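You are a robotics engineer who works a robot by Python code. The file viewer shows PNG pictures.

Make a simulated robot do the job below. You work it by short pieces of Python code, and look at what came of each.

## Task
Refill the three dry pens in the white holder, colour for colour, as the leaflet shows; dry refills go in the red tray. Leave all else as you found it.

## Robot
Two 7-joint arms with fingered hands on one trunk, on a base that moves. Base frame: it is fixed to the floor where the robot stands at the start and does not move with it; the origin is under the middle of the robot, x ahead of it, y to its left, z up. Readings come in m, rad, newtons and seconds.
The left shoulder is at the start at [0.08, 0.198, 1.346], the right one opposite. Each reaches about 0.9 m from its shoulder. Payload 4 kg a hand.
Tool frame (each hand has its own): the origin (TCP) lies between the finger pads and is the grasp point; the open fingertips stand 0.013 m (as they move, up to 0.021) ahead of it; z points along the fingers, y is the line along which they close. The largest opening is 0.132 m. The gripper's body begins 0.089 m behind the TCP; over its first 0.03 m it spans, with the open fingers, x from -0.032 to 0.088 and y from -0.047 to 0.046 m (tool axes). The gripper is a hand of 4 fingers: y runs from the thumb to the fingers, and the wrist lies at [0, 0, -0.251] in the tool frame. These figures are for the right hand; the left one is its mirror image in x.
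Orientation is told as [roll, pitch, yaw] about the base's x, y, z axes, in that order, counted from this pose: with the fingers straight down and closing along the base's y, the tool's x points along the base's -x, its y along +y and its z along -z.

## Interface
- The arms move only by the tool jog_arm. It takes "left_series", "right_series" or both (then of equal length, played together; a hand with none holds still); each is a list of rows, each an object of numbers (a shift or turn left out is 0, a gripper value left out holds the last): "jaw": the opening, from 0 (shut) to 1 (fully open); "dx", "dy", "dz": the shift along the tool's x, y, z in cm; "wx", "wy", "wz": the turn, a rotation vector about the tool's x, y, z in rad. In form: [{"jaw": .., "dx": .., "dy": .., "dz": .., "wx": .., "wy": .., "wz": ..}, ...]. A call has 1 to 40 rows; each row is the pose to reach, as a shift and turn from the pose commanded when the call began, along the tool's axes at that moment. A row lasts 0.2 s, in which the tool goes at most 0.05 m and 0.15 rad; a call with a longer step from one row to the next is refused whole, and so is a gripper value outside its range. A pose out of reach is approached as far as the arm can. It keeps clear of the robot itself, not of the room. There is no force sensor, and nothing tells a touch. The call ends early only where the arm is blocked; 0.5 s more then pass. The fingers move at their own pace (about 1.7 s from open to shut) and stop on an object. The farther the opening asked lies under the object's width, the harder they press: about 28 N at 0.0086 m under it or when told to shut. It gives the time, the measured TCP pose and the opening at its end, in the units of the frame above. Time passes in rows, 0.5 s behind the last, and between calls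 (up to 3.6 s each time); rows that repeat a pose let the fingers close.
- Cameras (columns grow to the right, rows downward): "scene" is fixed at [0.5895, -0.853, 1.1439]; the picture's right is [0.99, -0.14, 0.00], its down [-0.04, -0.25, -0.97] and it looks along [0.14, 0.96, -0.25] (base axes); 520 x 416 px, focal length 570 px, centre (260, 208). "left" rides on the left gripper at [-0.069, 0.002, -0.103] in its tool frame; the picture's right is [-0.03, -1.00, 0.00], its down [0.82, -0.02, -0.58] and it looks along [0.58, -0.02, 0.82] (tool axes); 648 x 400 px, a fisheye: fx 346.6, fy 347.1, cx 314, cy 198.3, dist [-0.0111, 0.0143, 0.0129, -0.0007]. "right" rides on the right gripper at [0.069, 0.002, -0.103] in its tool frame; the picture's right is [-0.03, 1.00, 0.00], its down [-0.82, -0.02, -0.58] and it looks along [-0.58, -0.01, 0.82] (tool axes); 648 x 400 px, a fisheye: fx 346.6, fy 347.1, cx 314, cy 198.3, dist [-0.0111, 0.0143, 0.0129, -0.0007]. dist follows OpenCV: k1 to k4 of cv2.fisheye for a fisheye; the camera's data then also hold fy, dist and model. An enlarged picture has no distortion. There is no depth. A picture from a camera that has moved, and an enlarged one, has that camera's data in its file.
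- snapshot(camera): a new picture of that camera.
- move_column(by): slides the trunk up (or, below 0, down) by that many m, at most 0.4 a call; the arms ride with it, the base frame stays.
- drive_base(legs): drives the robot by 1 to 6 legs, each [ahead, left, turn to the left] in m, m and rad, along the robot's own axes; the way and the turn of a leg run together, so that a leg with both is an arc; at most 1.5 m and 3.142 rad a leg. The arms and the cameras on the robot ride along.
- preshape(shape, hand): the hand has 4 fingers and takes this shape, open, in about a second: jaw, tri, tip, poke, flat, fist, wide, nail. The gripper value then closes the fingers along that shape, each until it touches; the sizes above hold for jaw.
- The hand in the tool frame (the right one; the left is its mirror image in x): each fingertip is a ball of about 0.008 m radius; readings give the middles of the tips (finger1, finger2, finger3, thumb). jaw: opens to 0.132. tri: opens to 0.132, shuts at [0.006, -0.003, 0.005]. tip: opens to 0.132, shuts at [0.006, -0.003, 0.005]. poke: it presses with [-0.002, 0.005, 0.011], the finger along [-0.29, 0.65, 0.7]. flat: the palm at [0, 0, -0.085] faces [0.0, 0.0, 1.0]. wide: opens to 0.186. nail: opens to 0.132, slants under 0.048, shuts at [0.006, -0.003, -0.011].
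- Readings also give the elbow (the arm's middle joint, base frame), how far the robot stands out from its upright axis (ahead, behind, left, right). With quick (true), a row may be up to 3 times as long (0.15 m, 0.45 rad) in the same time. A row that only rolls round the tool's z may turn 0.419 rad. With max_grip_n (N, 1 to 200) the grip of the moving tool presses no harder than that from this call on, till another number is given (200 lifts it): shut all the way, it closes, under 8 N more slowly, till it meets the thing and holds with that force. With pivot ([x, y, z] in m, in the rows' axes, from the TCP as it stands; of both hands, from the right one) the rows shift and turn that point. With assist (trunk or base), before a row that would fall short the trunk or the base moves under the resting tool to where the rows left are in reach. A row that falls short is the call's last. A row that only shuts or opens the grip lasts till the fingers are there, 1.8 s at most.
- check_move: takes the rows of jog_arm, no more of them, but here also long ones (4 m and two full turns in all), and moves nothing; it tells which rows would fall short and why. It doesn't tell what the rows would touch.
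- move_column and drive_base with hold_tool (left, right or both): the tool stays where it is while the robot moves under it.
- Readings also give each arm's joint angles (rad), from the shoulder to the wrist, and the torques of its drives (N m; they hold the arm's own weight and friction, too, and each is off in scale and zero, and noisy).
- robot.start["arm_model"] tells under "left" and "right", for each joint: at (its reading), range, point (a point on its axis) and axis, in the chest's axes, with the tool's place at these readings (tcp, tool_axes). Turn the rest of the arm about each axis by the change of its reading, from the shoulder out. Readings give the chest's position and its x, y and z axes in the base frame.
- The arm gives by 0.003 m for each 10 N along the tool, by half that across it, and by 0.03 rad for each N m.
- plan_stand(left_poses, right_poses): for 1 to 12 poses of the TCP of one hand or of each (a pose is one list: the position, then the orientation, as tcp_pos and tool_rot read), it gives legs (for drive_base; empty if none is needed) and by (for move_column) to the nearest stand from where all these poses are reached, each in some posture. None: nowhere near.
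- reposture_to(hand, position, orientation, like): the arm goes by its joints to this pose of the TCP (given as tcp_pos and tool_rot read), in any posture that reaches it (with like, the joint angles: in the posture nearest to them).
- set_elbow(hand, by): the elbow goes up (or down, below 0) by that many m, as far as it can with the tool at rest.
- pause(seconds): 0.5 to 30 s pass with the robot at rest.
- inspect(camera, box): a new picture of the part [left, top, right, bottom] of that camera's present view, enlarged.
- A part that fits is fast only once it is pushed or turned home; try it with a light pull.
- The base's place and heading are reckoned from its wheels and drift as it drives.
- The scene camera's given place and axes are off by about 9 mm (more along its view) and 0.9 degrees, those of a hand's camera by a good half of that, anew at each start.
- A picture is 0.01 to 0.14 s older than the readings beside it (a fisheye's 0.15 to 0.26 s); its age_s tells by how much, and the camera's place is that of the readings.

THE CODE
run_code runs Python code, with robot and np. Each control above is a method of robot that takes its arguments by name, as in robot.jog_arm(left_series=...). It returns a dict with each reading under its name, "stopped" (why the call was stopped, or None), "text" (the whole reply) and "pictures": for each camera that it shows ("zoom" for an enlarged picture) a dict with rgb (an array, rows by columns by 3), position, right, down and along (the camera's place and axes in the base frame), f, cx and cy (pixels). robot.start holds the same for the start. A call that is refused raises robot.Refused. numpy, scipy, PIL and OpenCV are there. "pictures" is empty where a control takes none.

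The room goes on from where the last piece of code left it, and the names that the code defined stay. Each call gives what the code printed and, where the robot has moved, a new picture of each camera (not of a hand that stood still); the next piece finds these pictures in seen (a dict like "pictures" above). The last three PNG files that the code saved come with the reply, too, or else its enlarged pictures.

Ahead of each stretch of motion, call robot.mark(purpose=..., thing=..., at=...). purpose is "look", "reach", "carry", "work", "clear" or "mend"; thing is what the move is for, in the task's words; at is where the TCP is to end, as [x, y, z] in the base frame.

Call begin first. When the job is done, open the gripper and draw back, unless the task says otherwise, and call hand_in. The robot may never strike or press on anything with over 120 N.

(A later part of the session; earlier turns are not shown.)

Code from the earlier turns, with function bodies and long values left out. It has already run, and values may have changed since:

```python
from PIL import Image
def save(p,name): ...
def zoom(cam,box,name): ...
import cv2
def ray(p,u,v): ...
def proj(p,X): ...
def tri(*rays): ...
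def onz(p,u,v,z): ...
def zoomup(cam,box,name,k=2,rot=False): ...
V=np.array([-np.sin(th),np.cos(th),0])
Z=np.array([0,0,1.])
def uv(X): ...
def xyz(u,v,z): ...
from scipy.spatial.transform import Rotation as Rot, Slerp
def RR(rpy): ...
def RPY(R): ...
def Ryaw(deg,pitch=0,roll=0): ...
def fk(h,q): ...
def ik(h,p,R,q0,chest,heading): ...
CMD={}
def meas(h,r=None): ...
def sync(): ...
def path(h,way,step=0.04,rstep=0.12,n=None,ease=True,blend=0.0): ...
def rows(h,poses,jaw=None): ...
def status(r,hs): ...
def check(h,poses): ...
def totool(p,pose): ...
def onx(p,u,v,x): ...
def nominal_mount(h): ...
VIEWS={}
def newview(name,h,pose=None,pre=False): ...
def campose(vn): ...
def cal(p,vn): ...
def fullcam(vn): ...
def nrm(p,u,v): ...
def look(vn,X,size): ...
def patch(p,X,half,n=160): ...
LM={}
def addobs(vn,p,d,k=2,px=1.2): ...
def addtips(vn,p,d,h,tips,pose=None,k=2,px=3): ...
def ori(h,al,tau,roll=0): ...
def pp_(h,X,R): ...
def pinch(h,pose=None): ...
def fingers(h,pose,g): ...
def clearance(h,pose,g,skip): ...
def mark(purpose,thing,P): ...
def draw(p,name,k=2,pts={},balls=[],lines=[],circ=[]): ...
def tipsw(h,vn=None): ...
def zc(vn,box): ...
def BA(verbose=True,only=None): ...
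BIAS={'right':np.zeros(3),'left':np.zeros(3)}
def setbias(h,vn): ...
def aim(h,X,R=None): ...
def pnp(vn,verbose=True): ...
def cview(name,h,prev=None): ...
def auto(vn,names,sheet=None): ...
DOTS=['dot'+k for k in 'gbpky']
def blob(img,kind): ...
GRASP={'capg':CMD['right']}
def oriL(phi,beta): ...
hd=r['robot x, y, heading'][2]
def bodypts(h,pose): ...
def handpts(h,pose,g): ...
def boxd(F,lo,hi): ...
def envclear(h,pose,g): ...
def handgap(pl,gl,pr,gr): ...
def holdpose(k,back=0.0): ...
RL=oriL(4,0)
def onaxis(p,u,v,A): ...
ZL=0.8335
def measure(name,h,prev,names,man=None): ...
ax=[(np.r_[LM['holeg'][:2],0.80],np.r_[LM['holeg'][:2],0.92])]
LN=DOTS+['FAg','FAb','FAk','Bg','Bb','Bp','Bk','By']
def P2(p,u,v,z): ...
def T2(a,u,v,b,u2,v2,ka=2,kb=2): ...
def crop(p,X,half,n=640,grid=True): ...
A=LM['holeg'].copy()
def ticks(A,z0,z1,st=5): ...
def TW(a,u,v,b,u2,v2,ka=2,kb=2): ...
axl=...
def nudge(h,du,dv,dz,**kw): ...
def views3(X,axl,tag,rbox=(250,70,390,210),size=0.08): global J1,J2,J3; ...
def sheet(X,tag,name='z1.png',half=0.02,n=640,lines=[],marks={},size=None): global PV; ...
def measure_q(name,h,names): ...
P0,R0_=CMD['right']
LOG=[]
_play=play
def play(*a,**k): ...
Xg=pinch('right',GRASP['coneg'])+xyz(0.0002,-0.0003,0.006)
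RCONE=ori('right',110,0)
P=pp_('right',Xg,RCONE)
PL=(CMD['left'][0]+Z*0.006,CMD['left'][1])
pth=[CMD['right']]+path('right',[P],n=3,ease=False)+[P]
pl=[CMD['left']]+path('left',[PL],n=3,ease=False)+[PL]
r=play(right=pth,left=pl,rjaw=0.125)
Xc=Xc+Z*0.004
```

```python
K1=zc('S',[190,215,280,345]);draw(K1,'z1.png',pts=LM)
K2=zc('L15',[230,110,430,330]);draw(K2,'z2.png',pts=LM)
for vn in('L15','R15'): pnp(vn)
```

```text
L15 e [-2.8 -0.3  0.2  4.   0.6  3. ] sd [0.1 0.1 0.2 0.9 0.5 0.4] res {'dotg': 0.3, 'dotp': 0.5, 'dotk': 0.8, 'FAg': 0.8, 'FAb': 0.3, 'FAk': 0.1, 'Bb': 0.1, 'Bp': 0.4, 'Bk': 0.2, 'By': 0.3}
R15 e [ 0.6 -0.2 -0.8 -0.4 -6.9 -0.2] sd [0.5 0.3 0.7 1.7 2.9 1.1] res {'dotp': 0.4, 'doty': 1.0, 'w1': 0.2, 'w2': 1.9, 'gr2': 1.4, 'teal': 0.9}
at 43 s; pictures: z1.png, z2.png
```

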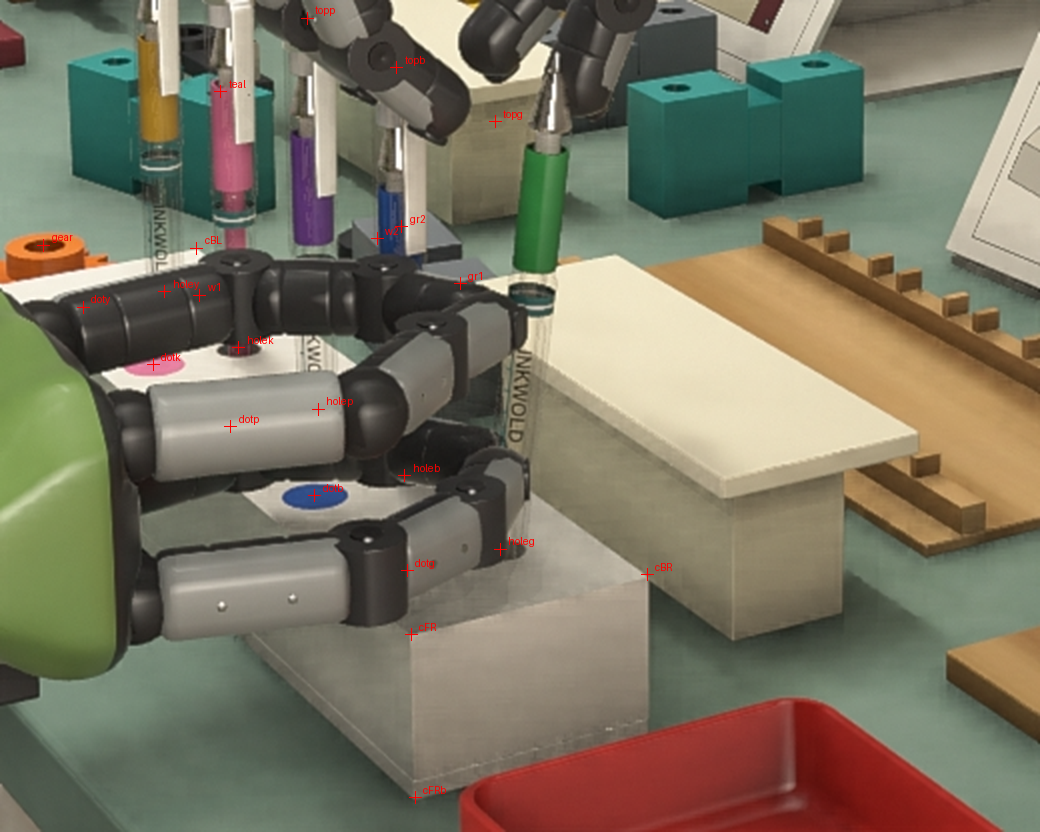

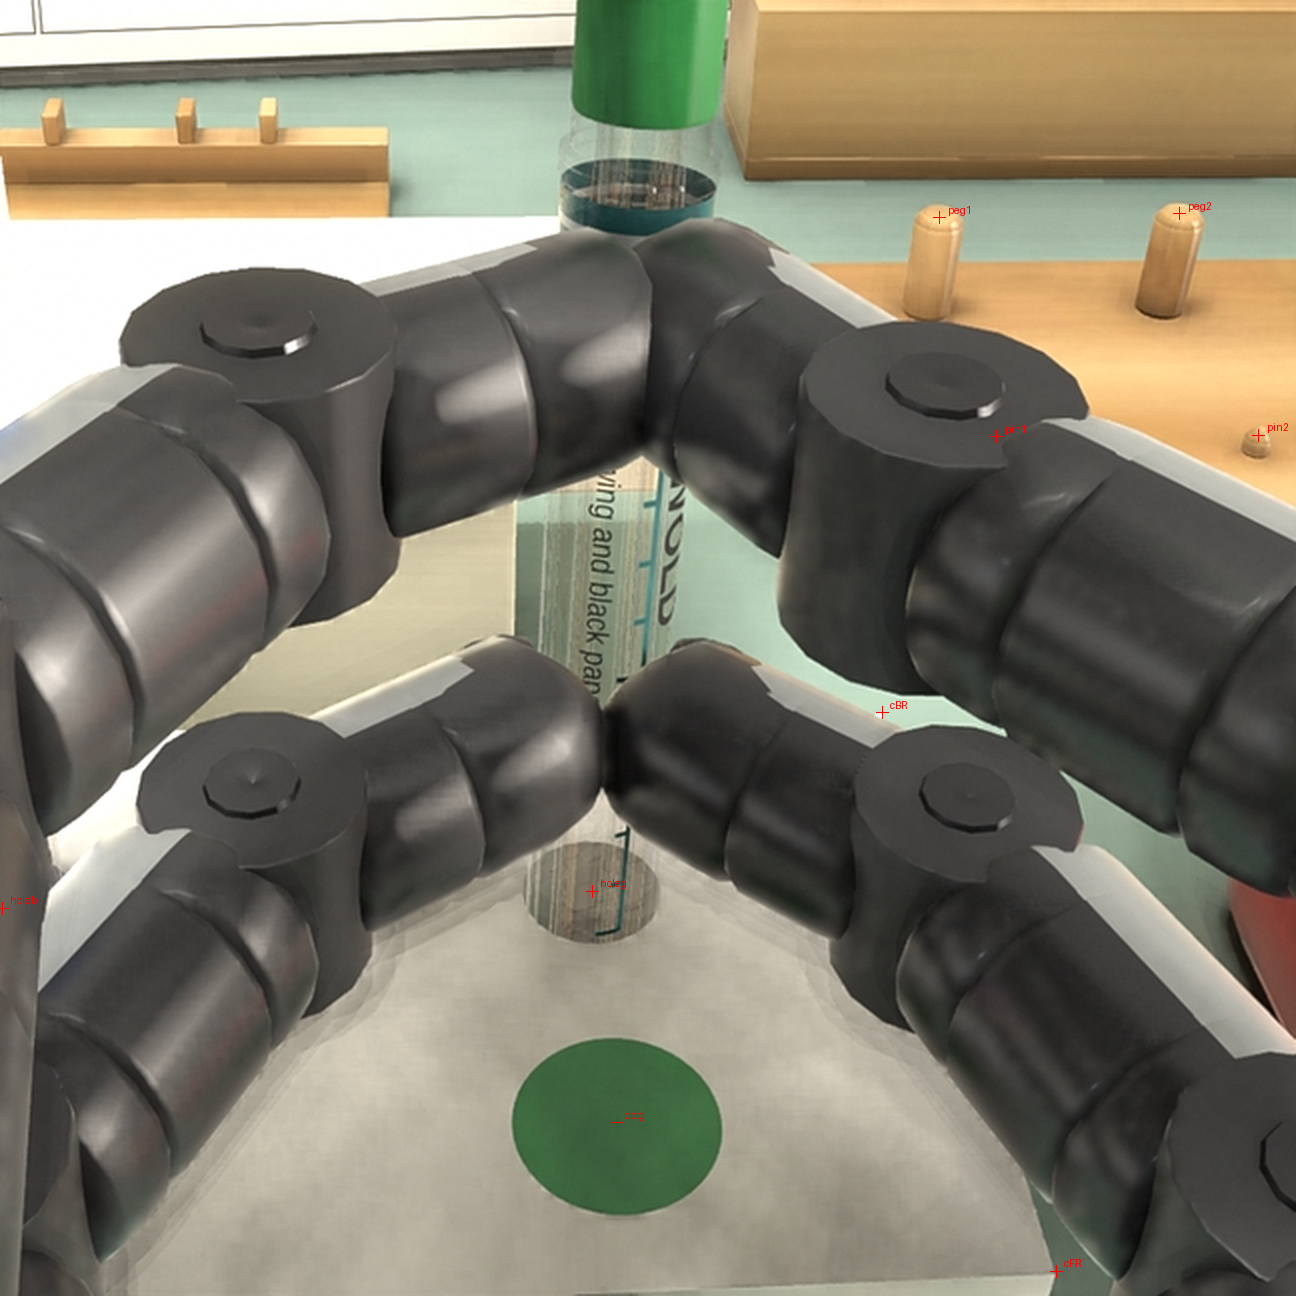

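```python
mark('mend','barrel of the green pen',CMD['left'][0])
r=play(left=[CMD['left']]*2,ljaw=0.16)
print(r['left_joint torques'])
measure('L16','left',None,LN)
K1=zc('S',[190,215,280,345]);draw(K1,'z1.png',pts=ticks(A,860,920,10),k=2)
K2=zc('L16',[210,30,440,300]);draw(K2,'z2.png',lines=ax,k=2)
```

```text
left t 44.4 uvz [ 0.5809 -0.3229  0.8387] err mm(uvz) [ 0.7 -0.1 -0.8] rot err [ 0.003 -0.002  0.002] gap 0.0205
  tips [[-0.0177, 0.0179, 0.0059], [0.0176, 0.0187, 0.0052], [0.0181, -0.0191, 0.0056], [-0.0178, -0.019, 0.0053]] 
  q [-1.405, -0.019, 0.269, 0.78, 0.955, 1.67, 0.045] chest [0.2573, -0.101, 1.3486]
[0.24, 7.72, 6.19, 4.32, -0.62, -0.08, 0.04]
L16 auto ['dotg', 'dotp', 'dotk', 'FAg', 'FAb', 'FAk', 'Bb', 'Bp', 'Bk', 'By']
L16 e [ 1.4  1.2  0.5  3.7 -1.1  4.7] sd [0.1 0.1 0.2 0.9 0.5 0.4] res {'dotg': 0.5, 'dotp': 0.7, 'dotk': 0.7, 'FAg': 0.6, 'FAb': 0.3, 'FAk': 0.1, 'Bb': 0.1, 'Bp': 0.4, 'Bk': 0.3, 'By': 0.3}
true pinch [ 0.5874 -0.3226  0.858 ] minus cmd [1.7 0.5 0.6]
at 44 s; pictures: scene, left, z1.png, z2.png
```

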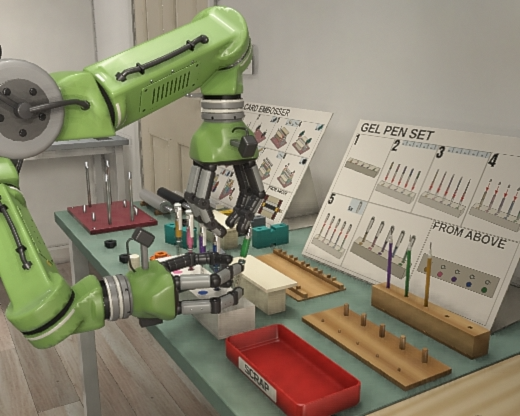

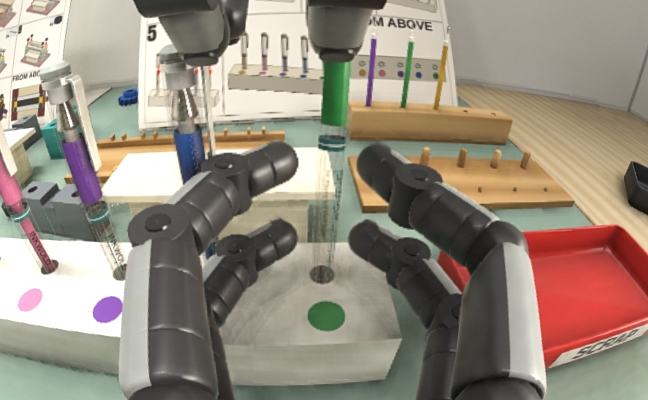

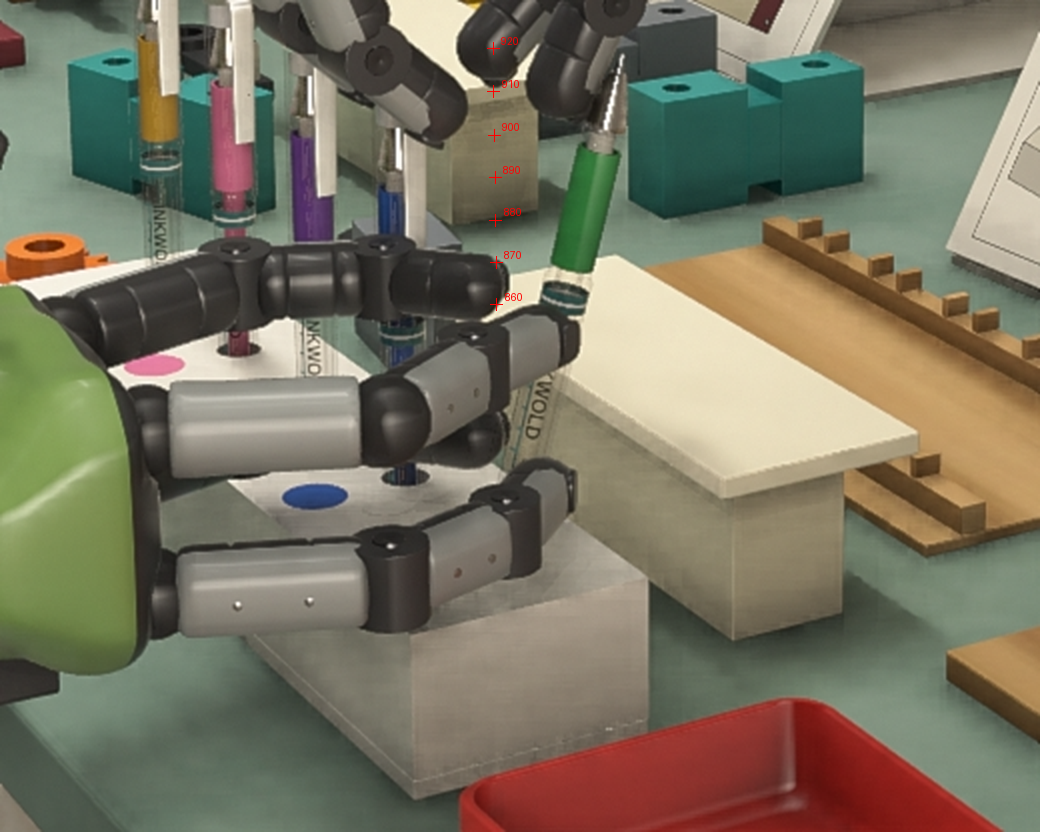

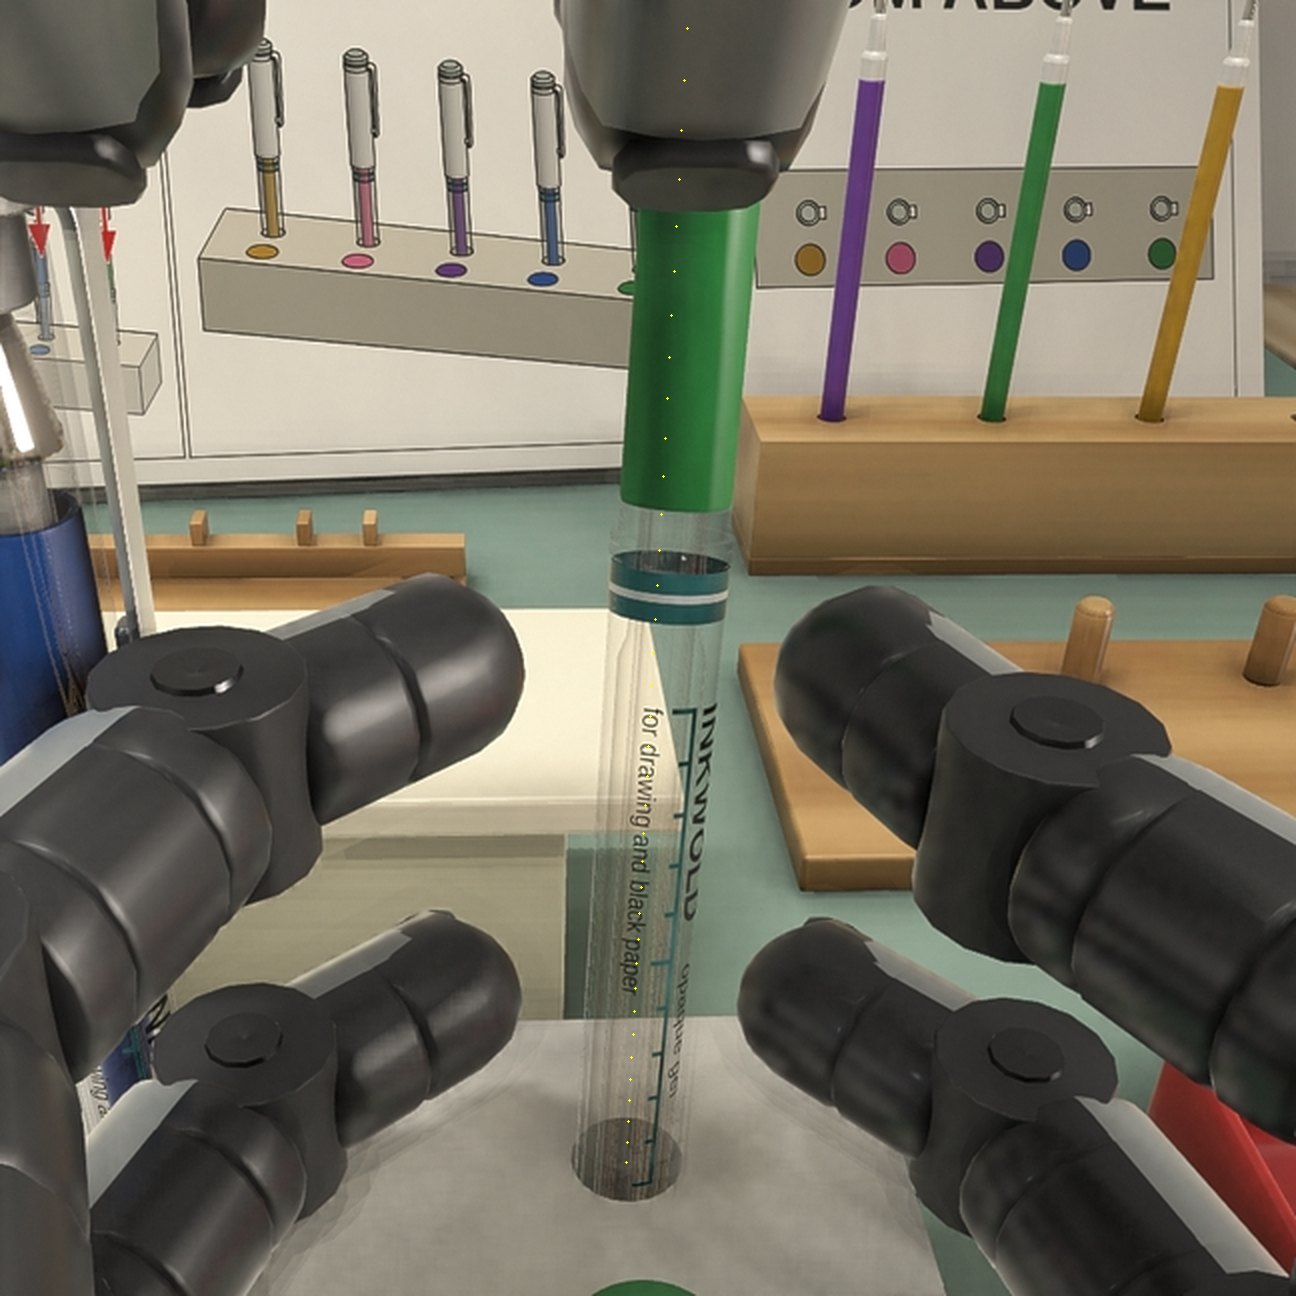

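```python
print(robot.snapshot(camera='scene')['text'])
K3=zc('S',[190,215,280,345]);draw(K3,'z1.png',k=2)
measure('L17','left',None,LN);measure('R17','right',None,DOTS+['w1','w2','gr1','gr2','teal','By','Bk'])
K4=zc('R17',[200,30,380,210]);draw(K4,'z2.png',k=2)
K5=zc('L17',[285,230,360,305]);draw(K5,'z3.png',k=1)
```

```text
taken
L17 auto ['dotg', 'dotp', 'dotk', 'FAg', 'FAb', 'FAk', 'Bb', 'Bp', 'Bk', 'By']
L17 e [ 1.4  1.2  0.5  3.7 -1.1  4.7] sd [0.1 0.1 0.2 0.9 0.5 0.4] res {'dotg': 0.5, 'dotp': 0.7, 'dotk': 0.7, 'FAg': 0.7, 'FAb': 0.3, 'FAk': 0.1, 'Bb': 0.1, 'Bp': 0.4, 'Bk': 0.2, 'By': 0.3}
true pinch [ 0.5874 -0.3226  0.858 ] minus cmd [1.7 0.5 0.6]
R17 auto ['doty', 'w1', 'w2', 'gr2', 'teal']
R17 e [ 0.4 -0.7 -1.4 -0.8 -3.3 -2.7] sd [0.6 0.5 0.7 1.8 2.8 1.6] res {'doty': 0.9, 'w1': 0.1, 'w2': 2.0, 'gr2': 1.4, 'teal': 1.0}
true pinch [ 0.5874 -0.3231  0.9089] minus cmd [ 0.1 -0.8 -1.3]
at 44 s; pictures: z1.png, z2.png, z3.png
```

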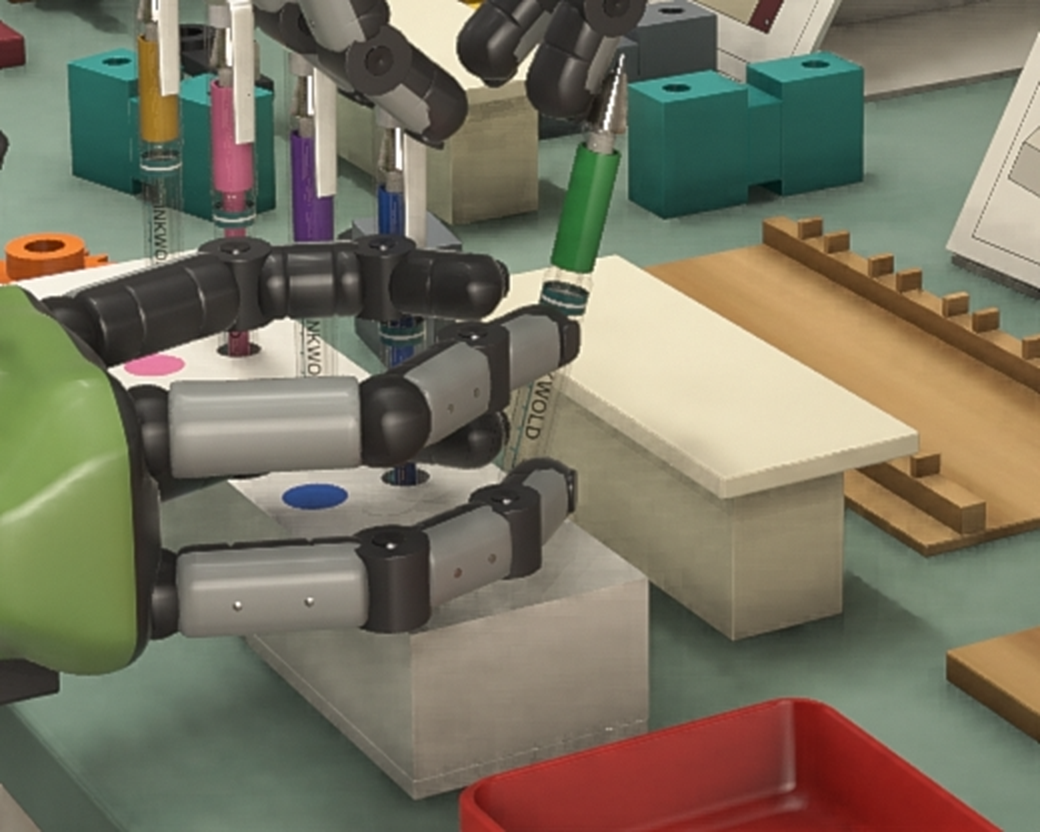

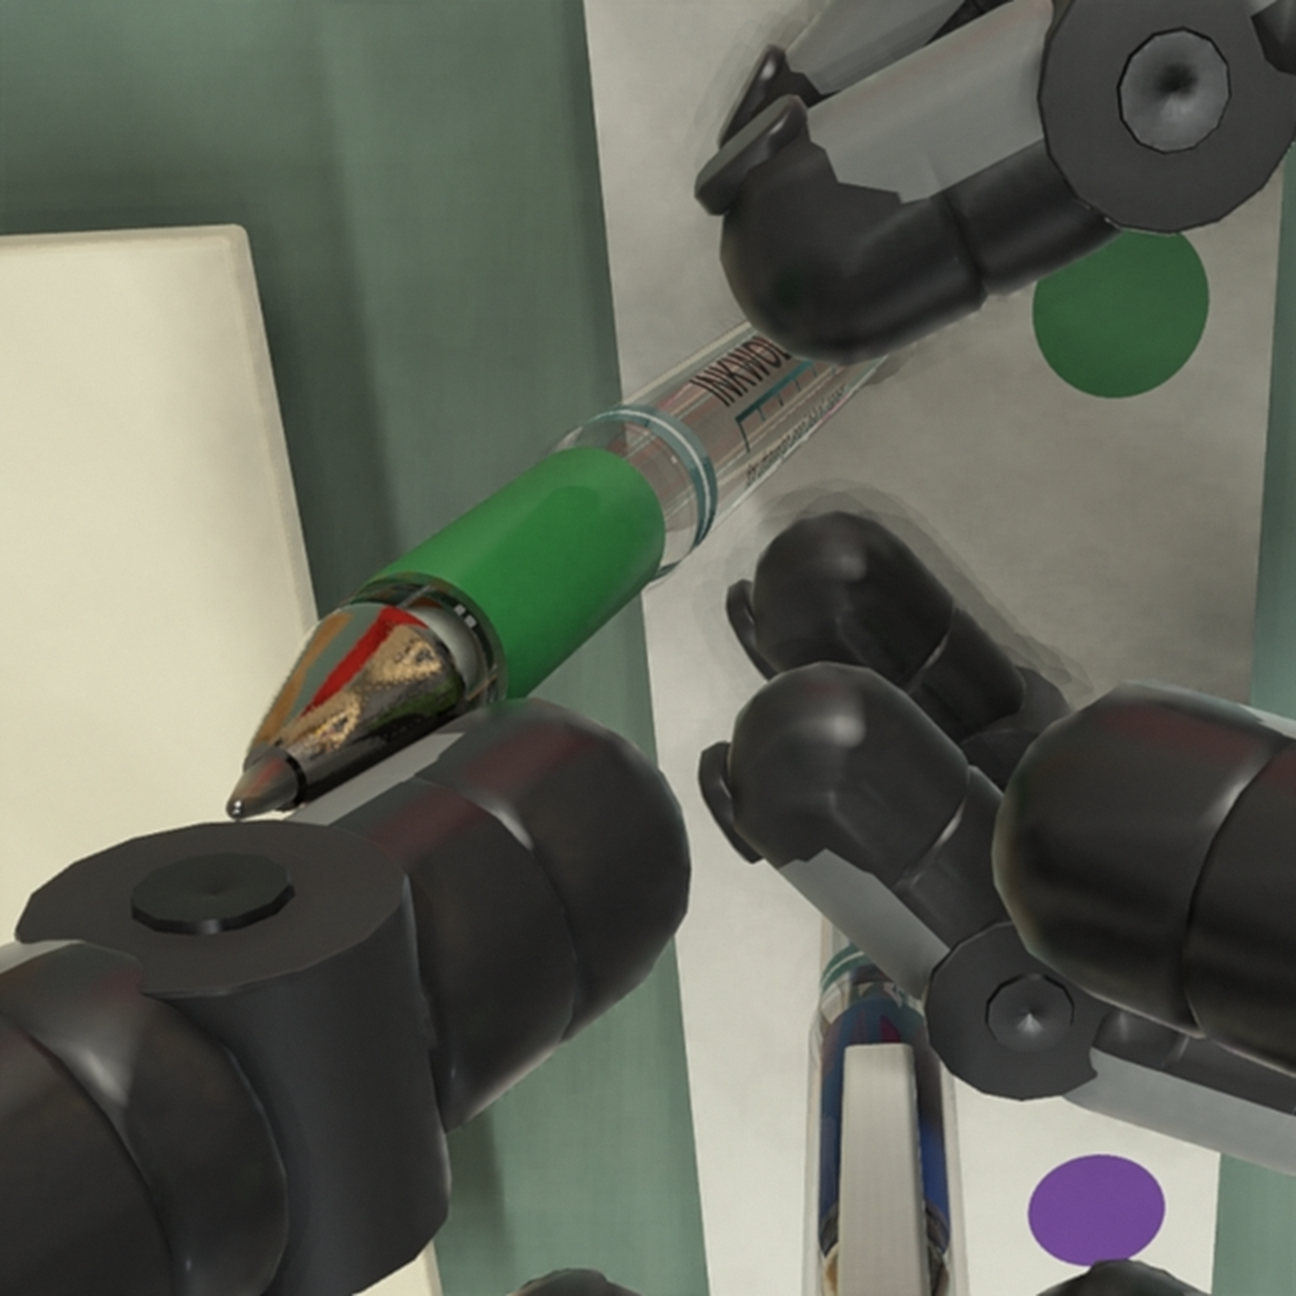

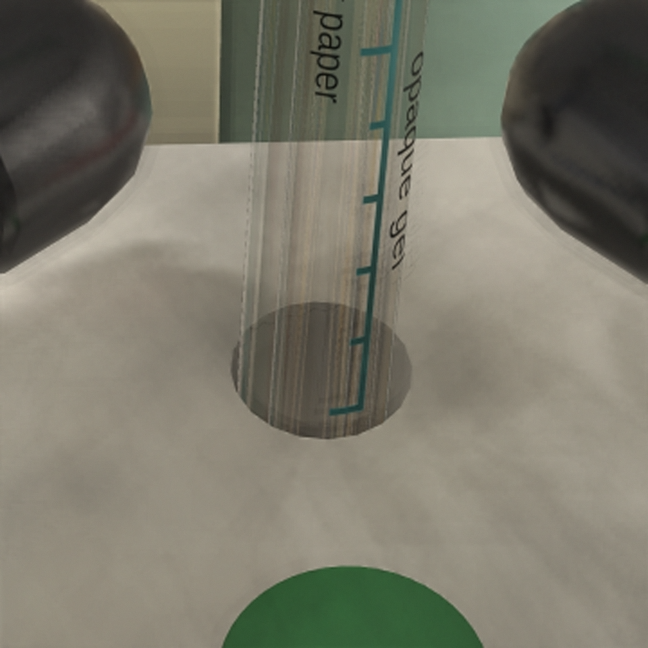

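```python
K2c=zc('L17',[210,30,440,300])
t1=TW(K3,621,54,K4,236,812);g1=TW(K3,571,262,K2c,677,490);ring=TW(K3,564,296,K2c,669,584)
d=(t1-ring)/np.linalg.norm(t1-ring);foot=ring+d*(0.8006-ring[2])/d[2];print('dir',uv(d),np.degrees(np.arccos(d[2])),'at hole',uv(foot))
# left pose with tool x along -d
zl=RL[:,2]-d*(RL[:,2]@d);zl/=np.linalg.norm(zl);Rlean=np.array([-d,np.cross(zl,-d),zl]).T
Cc=foot+d*0.039
BIAS['left']=xyz(0.0008,0.0005,0)
PL=(Cc-Rlean@np.array([0,0,.0045])-BIAS['left'],Rlean)
print(uv(PL[0]),envclear('left',PL,0.02),clearance('left',PL,0.02,'g'))
P0,R0_=CMD['right']
pr_=[(P0+xyz(-0.001,0.003,0.001),R0_),(P0+xyz(-0.002,0.004,0.012),R0_),(P0+xyz(-0.002,0.004,0.03),R0_),(P0+xyz(-0.002,0.004,0.045),R0_)]
pl=[CMD['left']]*2+path('left',[PL],n=4)+[PL]
print(robot.check_move(left_series=rows('left',pl))['text'])
mark('mend','barrel of the green pen',PL[0])
r=play(left=pl,right=pr_)
measure('L18','left',None,LN)
K3=zc('S',[190,215,280,345]);draw(K3,'z1.png',balls=tipsw('left','L18'),lines=[(foot,t1)])
K2=zc('L18',[210,30,440,300]);draw(K2,'z2.png',balls=tipsw('left','L18'),lines=[(foot,t1)])
tw=tipsw('left','L18')
for a,b in((0,3),(1,2)):
    m=(tw[a]+tw[b])/2;e=foot+d*((m-foot)@d)-m;print('axis minus pinch, tool mm',(Rlean.T@e*1e3).round(1))
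```

```text
[ 0.6151 -0.3291  0.916 ] [0.0005, 0.0005]
[ 0.6028 -0.3264  0.8684] [0.0003, 0.0003]
[ 0.6011 -0.3259  0.8602] [0.0001, 0.0001]
dir [ 0.2422 -0.0558  0.9686] 14.39116459002388 at hole [ 0.5862 -0.3225  0.8006]
[ 0.5905 -0.3249  0.8395] {'table': np.float64(0.04897640530560011), 'holder': np.float64(0.008976405305600073), 'pens': np.float64(-0.011), 'small': np.float64(0.20677323210356974), 'tray': np.float64(0.04183614826633013)} -1.7
every row is in reach
left fingertips at the last pose, as now bent (base frame): [[0.673, -0.064, 0.856], [0.663, -0.065, 0.822], [0.674, -0.101, 0.82], [0.683, -0.1, 0.855]]
left t 46.0 uvz [ 0.5893 -0.3243  0.8372] err mm(uvz) [-1.3  0.6 -2.3] rot err [ 0.002  0.002 -0.004] gap 0.0205
  tips [[-0.0177, 0.0179, 0.0059], [0.0179, 0.018, 0.0051], [0.0181, -0.0191, 0.0056], [-0.0178, -0.019, 0.0053]] 
  q [-1.358, -0.199, 0.456, 0.995, 1.302, 1.499, -0.216] chest [0.2576, -0.1008, 1.3486]
right t 46.0 uvz [ 0.5856 -0.3009  0.9615] err mm(uvz) [-0.1 -1.3  1.3] rot err [-0.002 -0.008 -0.007] gap 0.0151
  tips [[0.0178, 0.016, 0.0065], [-0.0187, 0.0161, 0.0051], [-0.0184, -0.0167, 0.0048], [0.0175, -0.0169, 0.0056]] 
  q [-0.307, -0.742, 1.47, 1.255, 2.066, 2.604, -0.754] chest [0.2576, -0.1008, 1.3486]
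L18 auto ['dotg', 'dotk', 'FAg', 'FAb', 'FAk', 'Bg', 'Bb', 'Bp', 'Bk', 'By']
L18 e [ -0.6   1.1  -0.2   3.2 -16.3   0.7] sd [0.1 0.1 0.2 0.9 0.5 0.4] res {'dotg': 0.4, 'dotk': 0.4, 'FAg': 0.8, 'FAb': 0.3, 'FAk': 0.2, 'Bg': 0.1, 'Bb': 0.2, 'Bp': 0.5, 'Bk': 0.4, 'By': 0.3}
true pinch [ 0.5998 -0.3249  0.8555] minus cmd [-0.4  1.3 -0.1]
axis minus pinch, tool mm [ 0.  -0.2  0.1]
axis minus pinch, tool mm [ 0.  -0.1 -0.2]
at 46 s; pictures: scene, right, left, z1.png, z2.png
```

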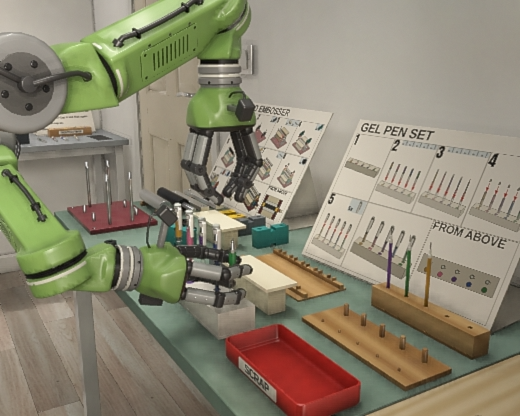

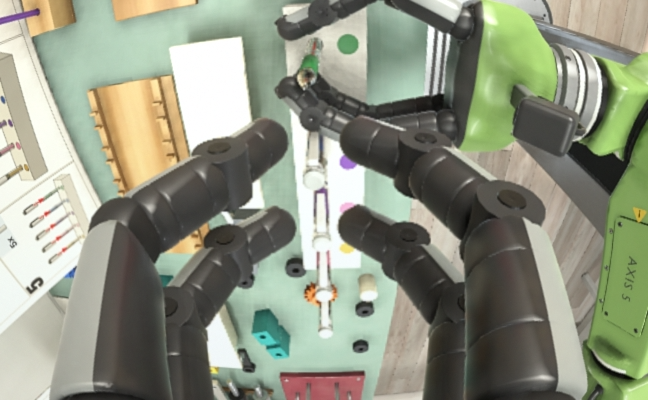

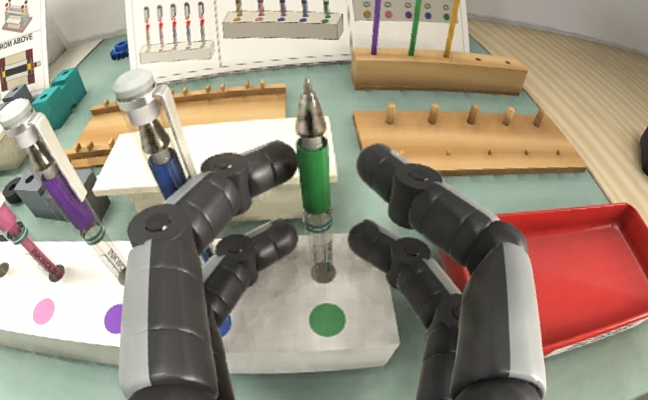

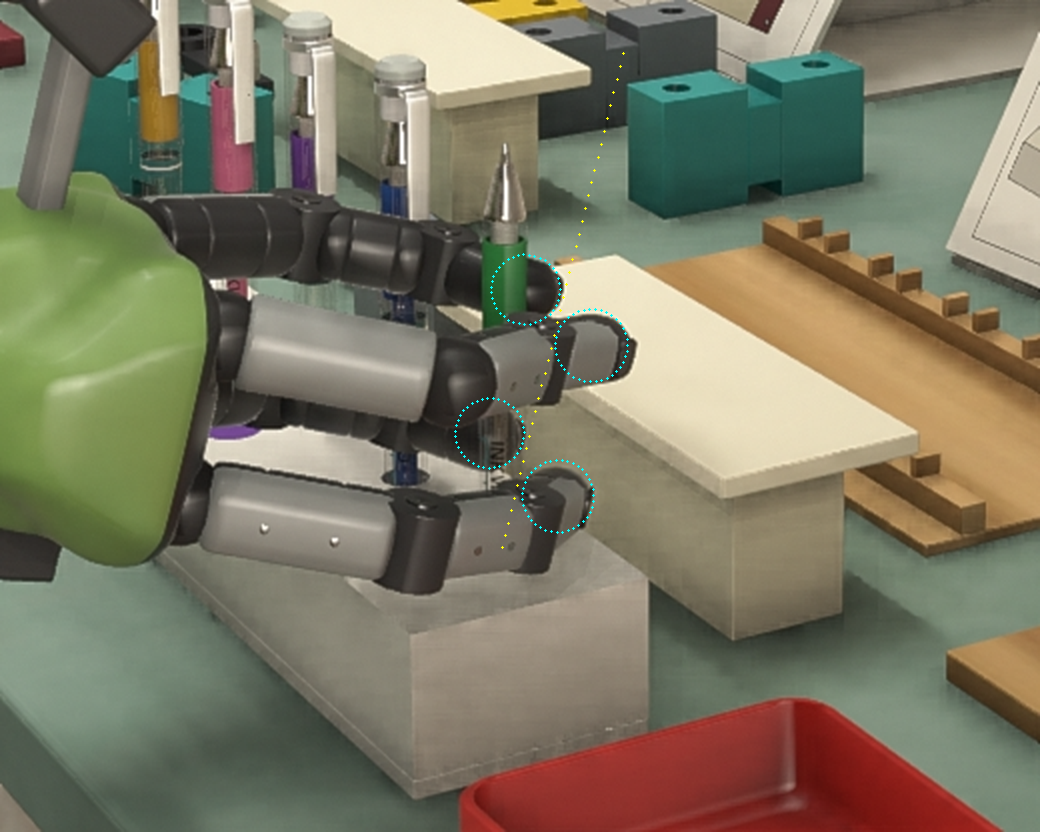

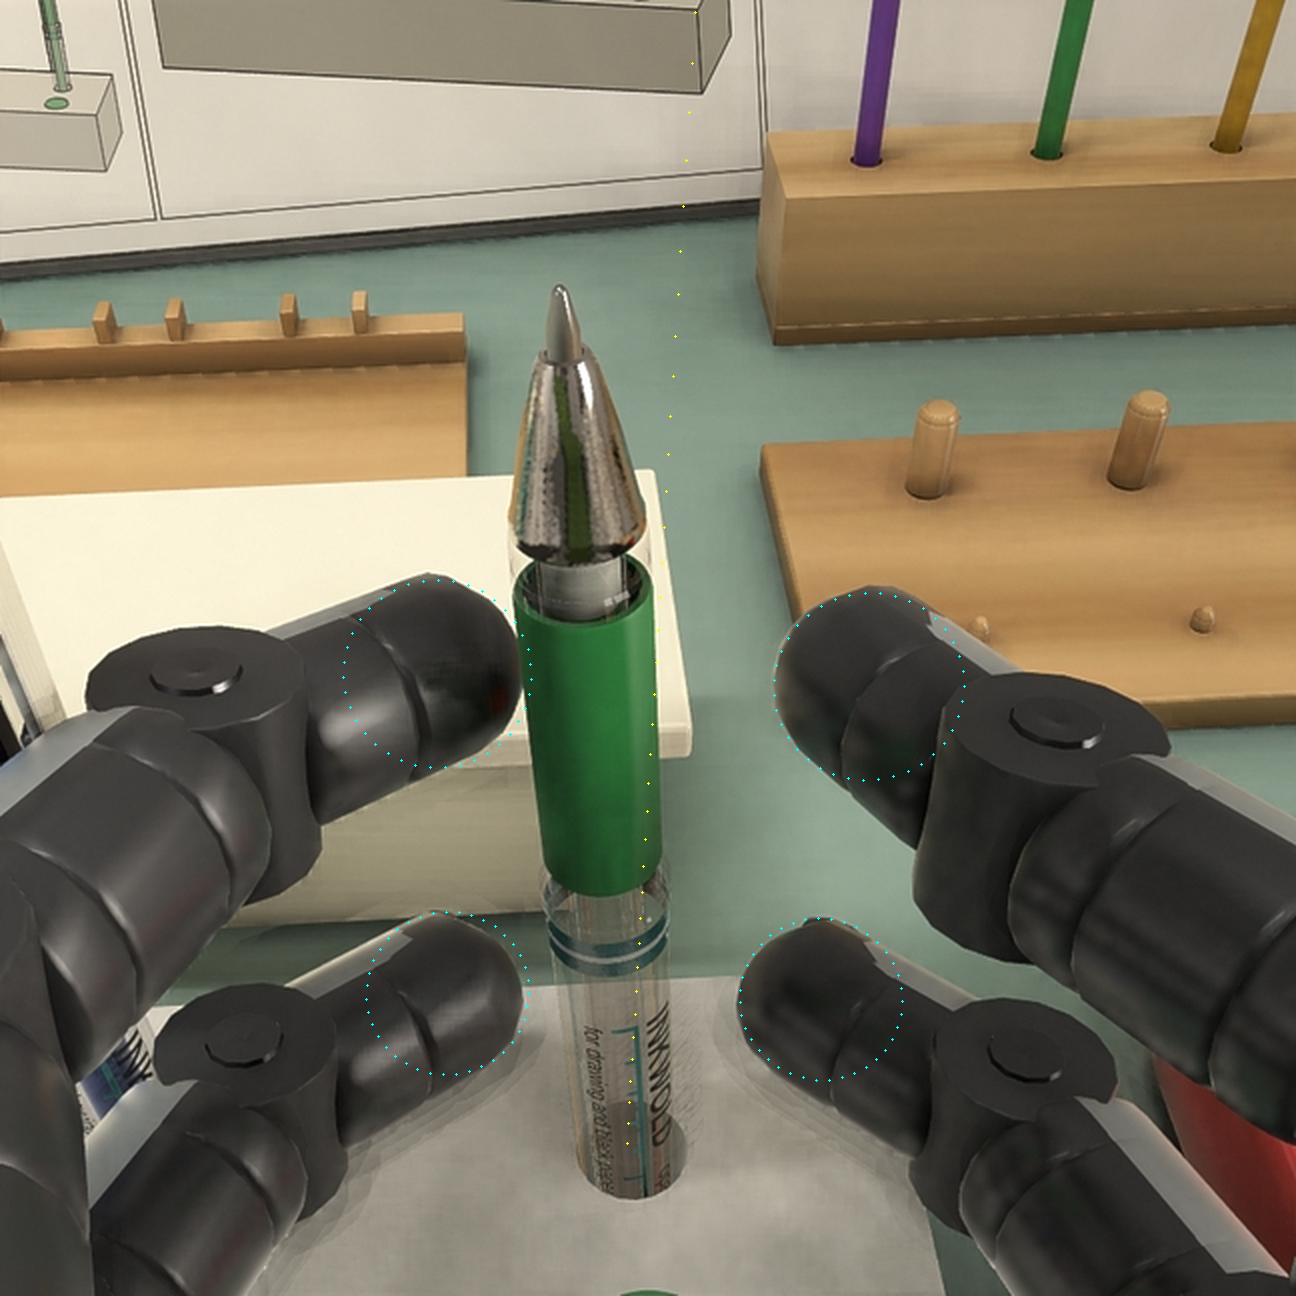

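```python
tp_=TW(K3,505,143,K2,560,284);gt_=TW(K3,504,241,K2,583,590)
d=(tp_-LM['holeg'])/np.linalg.norm(tp_-LM['holeg']);print(uv(d))
BIAS['left']=xyz(0.0003,0.0005,0)
PL=(np.r_[(LM['holeg']+d*0.033)[:2],ZL]-RL@np.array([0,0,.0047])-BIAS['left'],RL)
Xc=tp_-d*0.0105
RT=ori('right',-100,0)
pr_=path('right',[pp_('right',pinch('right')+xyz(0,-0.004,-0.005),ori('right',5,0)),pp_('right',Xc+Z*0.04,RT)],rstep=0.14)
print(len(pr_));check('right',pr_)
print([clearance('right',pp_('right',Xc,ori('right',a,0)),g,'g') for g in(0,0.016) for a in range(-100,60,20)])
print([round(handgap(PL,0.006,pp_('right',Xc,ori('right',a,0)),0.016)*1e3) for a in range(-100,60,20)])
```

```text
[ 0.5908 -0.3182  0.8964] [0.0003, 0.0003]
[ 0.5897 -0.3191  0.8735] [0.0002, 0.0002]
[0.0542 0.0486 0.9973]
33
right hand would fall short: row 26, 27, 28, 29, 30, 31, 32, 33 (row 26: joint 3, 7 at its end (1 is at the shoulder); short by 0.001 m and 0.75 rad; another posture of the arm reaches the last pose; with assist the robot looks for a place from which the rows are in reach)
right fingertips at the last pose, as now bent (base frame): [[0.681, -0.084, 0.926], [0.674, -0.12, 0.926], [0.643, -0.114, 0.925], [0.648, -0.078, 0.924]]
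[np.float64(18.2), np.float64(25.3), np.float64(28.2), np.float64(24.2), np.float64(16.6), np.float64(9.2), np.float64(4.2), np.float64(4.2), np.float64(18.8), np.float64(26.0), np.float64(30.3), np.float64(24.9), np.float64(17.1), np.float64(6.9), np.float64(-0.5), np.float64(0.3)]
[16, 15, 19, 19, 18, 18, 18, 18]
at 46 s; pictures: scene
```

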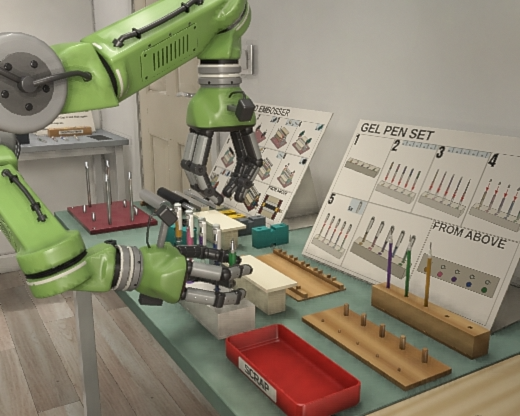

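```python
ch=np.array(r['chest position'])
q=np.array(r['right_joint angles'])
for a in range(110,-111,-20):
    P=pp_('right',xyz(0.586,-0.3228,0.925),ori('right',a,0));q,e=ik('right',P[0],P[1],q,ch,hd);print(a,q.round(2),round(e,4))
def leanpose(d,C,ez=0.0047):
    du=d-V*(d@V);du/=np.linalg.norm(du);zl=RL[:,2]-du*(RL[:,2]@du);zl/=np.linalg.norm(zl);R=np.array([-du,np.cross(zl,-du),zl]).T
    return (C-R@np.array([0,0,ez])-BIAS['left'],R)
gb_=TW(K3,497,455,K2,626,1080)
d=(tp_-gt_)/np.linalg.norm(tp_-gt_);print(uv(d))
for a in(-60,-80):
    pr_=path('right',[pp_('right',pinch('right')+xyz(0,-0.004,-0.005),ori('right',25,0)),pp_('right',xyz(0.586,-0.3228,0.925),ori('right',a,0))],rstep=0.14);print(len(pr_));check('right',pr_)
```

```text
110 [-0.29 -0.69  1.34  1.28  2.16  2.5  -0.7 ] 0.0
90 [-0.28 -0.63  1.27  1.31  2.11  2.56 -0.4 ] 0.0
70 [-0.26 -0.57  1.2   1.35  2.07  2.61 -0.11] 0.0
50 [-0.25 -0.52  1.14  1.39  2.02  2.67  0.18] 0.0
30 [-0.23 -0.48  1.07  1.44  1.96  2.73  0.45] 0.0
10 [-0.21 -0.45  1.    1.49  1.9   2.81  0.71] 0.0
-10 [-0.19 -0.44  0.96  1.54  1.85  2.86  0.99] 0.0
-30 [-0.18 -0.46  0.97  1.55  1.85  2.86  1.33] 0.0
-50 [-0.17 -0.49  0.98  1.57  1.85  2.86  1.67] 0.0
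-70 [-0.17 -0.51  0.99  1.59  1.85  2.86  2.02] 0.0
-90 [-0.18 -0.54  0.99  1.61  1.85  2.86  2.38] 0.0
-110 [-0.19 -0.56  0.99  1.62  1.85  2.86  2.74] 0.0
[ 0.5832 -0.3223  0.8226] [0.0023, 0.0023]
[0.0471 0.0407 0.9981]
27
every row is in reach
right fingertips at the last pose, as now bent (base frame): [[0.677, -0.079, 0.925], [0.695, -0.11, 0.925], [0.667, -0.126, 0.925], [0.648, -0.095, 0.923]]
30
right hand would fall short: row 27, 28, 29, 30 (row 27: joint 3, 7 at its end (1 is at the shoulder); short by 0.001 m and 0.698 rad; another posture of the arm reaches the last pose; with assist the robot looks for a place from which the rows are in reach)
right fingertips at the last pose, as now bent (base frame): [[0.679, -0.084, 0.925], [0.685, -0.12, 0.925], [0.653, -0.125, 0.924], [0.646, -0.09, 0.923]]
at 46 s; pictures: scene
```

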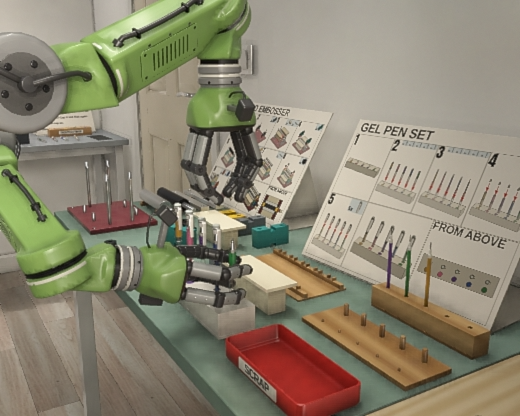

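```python
def rows(h,poses,jaw=None):
    p0,R0=CMD[h];out=[];prev=np.zeros(3)
    for i,(p,R) in enumerate(poses):
        d=R0.T@(p-p0)*100;w=Rot.from_matrix(R0.T@R).as_rotvec();a=np.linalg.norm(w)
        if a>1e-6: w=min([w*(1+2*np.pi*k/a) for k in(-1,0,1)],key=lambda x:np.linalg.norm(x-prev))
        prev=w
        row=dict(dx=float(d[0]),dy=float(d[1]),dz=float(d[2]),wx=float(w[0]),wy=float(w[1]),wz=float(w[2]))
        j=jaw[i] if isinstance(jaw,(list,tuple,np.ndarray)) else jaw
        if j is not None: row['jaw']=float(j)
        out.append(row)
    return out
d=xyz(0.048,0.043,1);d/=np.linalg.norm(d)
Cc=gt_+d*(ZL-gt_[2])/d[2];print(uv(Cc));Cc=Cc-V*((Cc-LM['holeg'])@V)
PL=leanpose(d,Cc)
pr_=path('right',[pp_('right',pinch('right')+xyz(0,-0.004,-0.005),ori('right',10,0)),pp_('right',xyz(0.586,-0.3228,0.925),ori('right',-90,0))],rstep=0.14,ease=False)
pl=path('left',[PL],n=5)
t=robot.check_move(right_series=rows('right',pr_))['text'];print(len(pr_),t)
if 'fall short' not in t:
    mark('mend','barrel of the green pen',PL[0])
    r=play(left=pl,right=pr_+[pr_[-1]])
    measure('L19','left',None,LN)
    K3=zc('S',[195,225,270,315]);draw(K3,'z1.png',balls=tipsw('left','L19'),lines=ax)
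    K2=zc('L19',[210,30,440,300]);draw(K2,'z2.png',balls=tipsw('left','L19'),lines=ax)
```

```text
[ 0.5878 -0.3208  0.8335]
25 every row is in reach
right fingertips at the last pose, as now bent (base frame): [[0.679, -0.087, 0.925], [0.679, -0.123, 0.925], [0.647, -0.123, 0.924], [0.646, -0.087, 0.923]]
left t 51.5 uvz [ 0.5806 -0.3224  0.8342] err mm(uvz) [-2.2  0.7  0.5] rot err [-0.002 -0.001 -0.006] gap 0.0205
  tips [[-0.0177, 0.0179, 0.0059], [0.0179, 0.018, 0.0051], [0.0181, -0.0191, 0.0056], [-0.0178, -0.019, 0.0053]] 
  q [-1.4, -0.028, 0.218, 0.881, 1.025, 1.616, 0.024] chest [0.2581, -0.1016, 1.3499]
right t 51.5 uvz [ 0.5765 -0.341   0.9281] err mm(uvz) [-2.6 -0.8 -1.9] rot err [-0.    -0.001 -0.006] gap 0.015
  tips [[0.0178, 0.016, 0.0065], [-0.0187, 0.0161, 0.0051], [-0.0184, -0.0167, 0.0048], [0.0175, -0.0169, 0.0056]] 
  q [-0.183, -0.642, 1.14, 1.508, 2.011, 2.676, 2.555] chest [0.2581, -0.1016, 1.3499]
L19 auto ['dotg', 'dotp', 'dotk', 'FAg', 'FAb', 'FAk', 'Bb', 'Bp', 'Bk', 'By']
L19 e [-0.5  1.5  0.6 -1.8  1.5 -3.5] sd [0.1 0.1 0.2 0.9 0.5 0.4] res {'dotg': 0.5, 'dotp': 0.5, 'dotk': 0.6, 'FAg': 0.7, 'FAb': 0.2, 'FAk': 0.1, 'Bb': 0.2, 'Bp': 0.4, 'Bk': 0.2, 'By': 0.2}
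true pinch [ 0.5893 -0.3218  0.852 ] minus cmd [0.1 1.6 0.6]
at 52 s; pictures: scene, right, left, z1.png, z2.png
```

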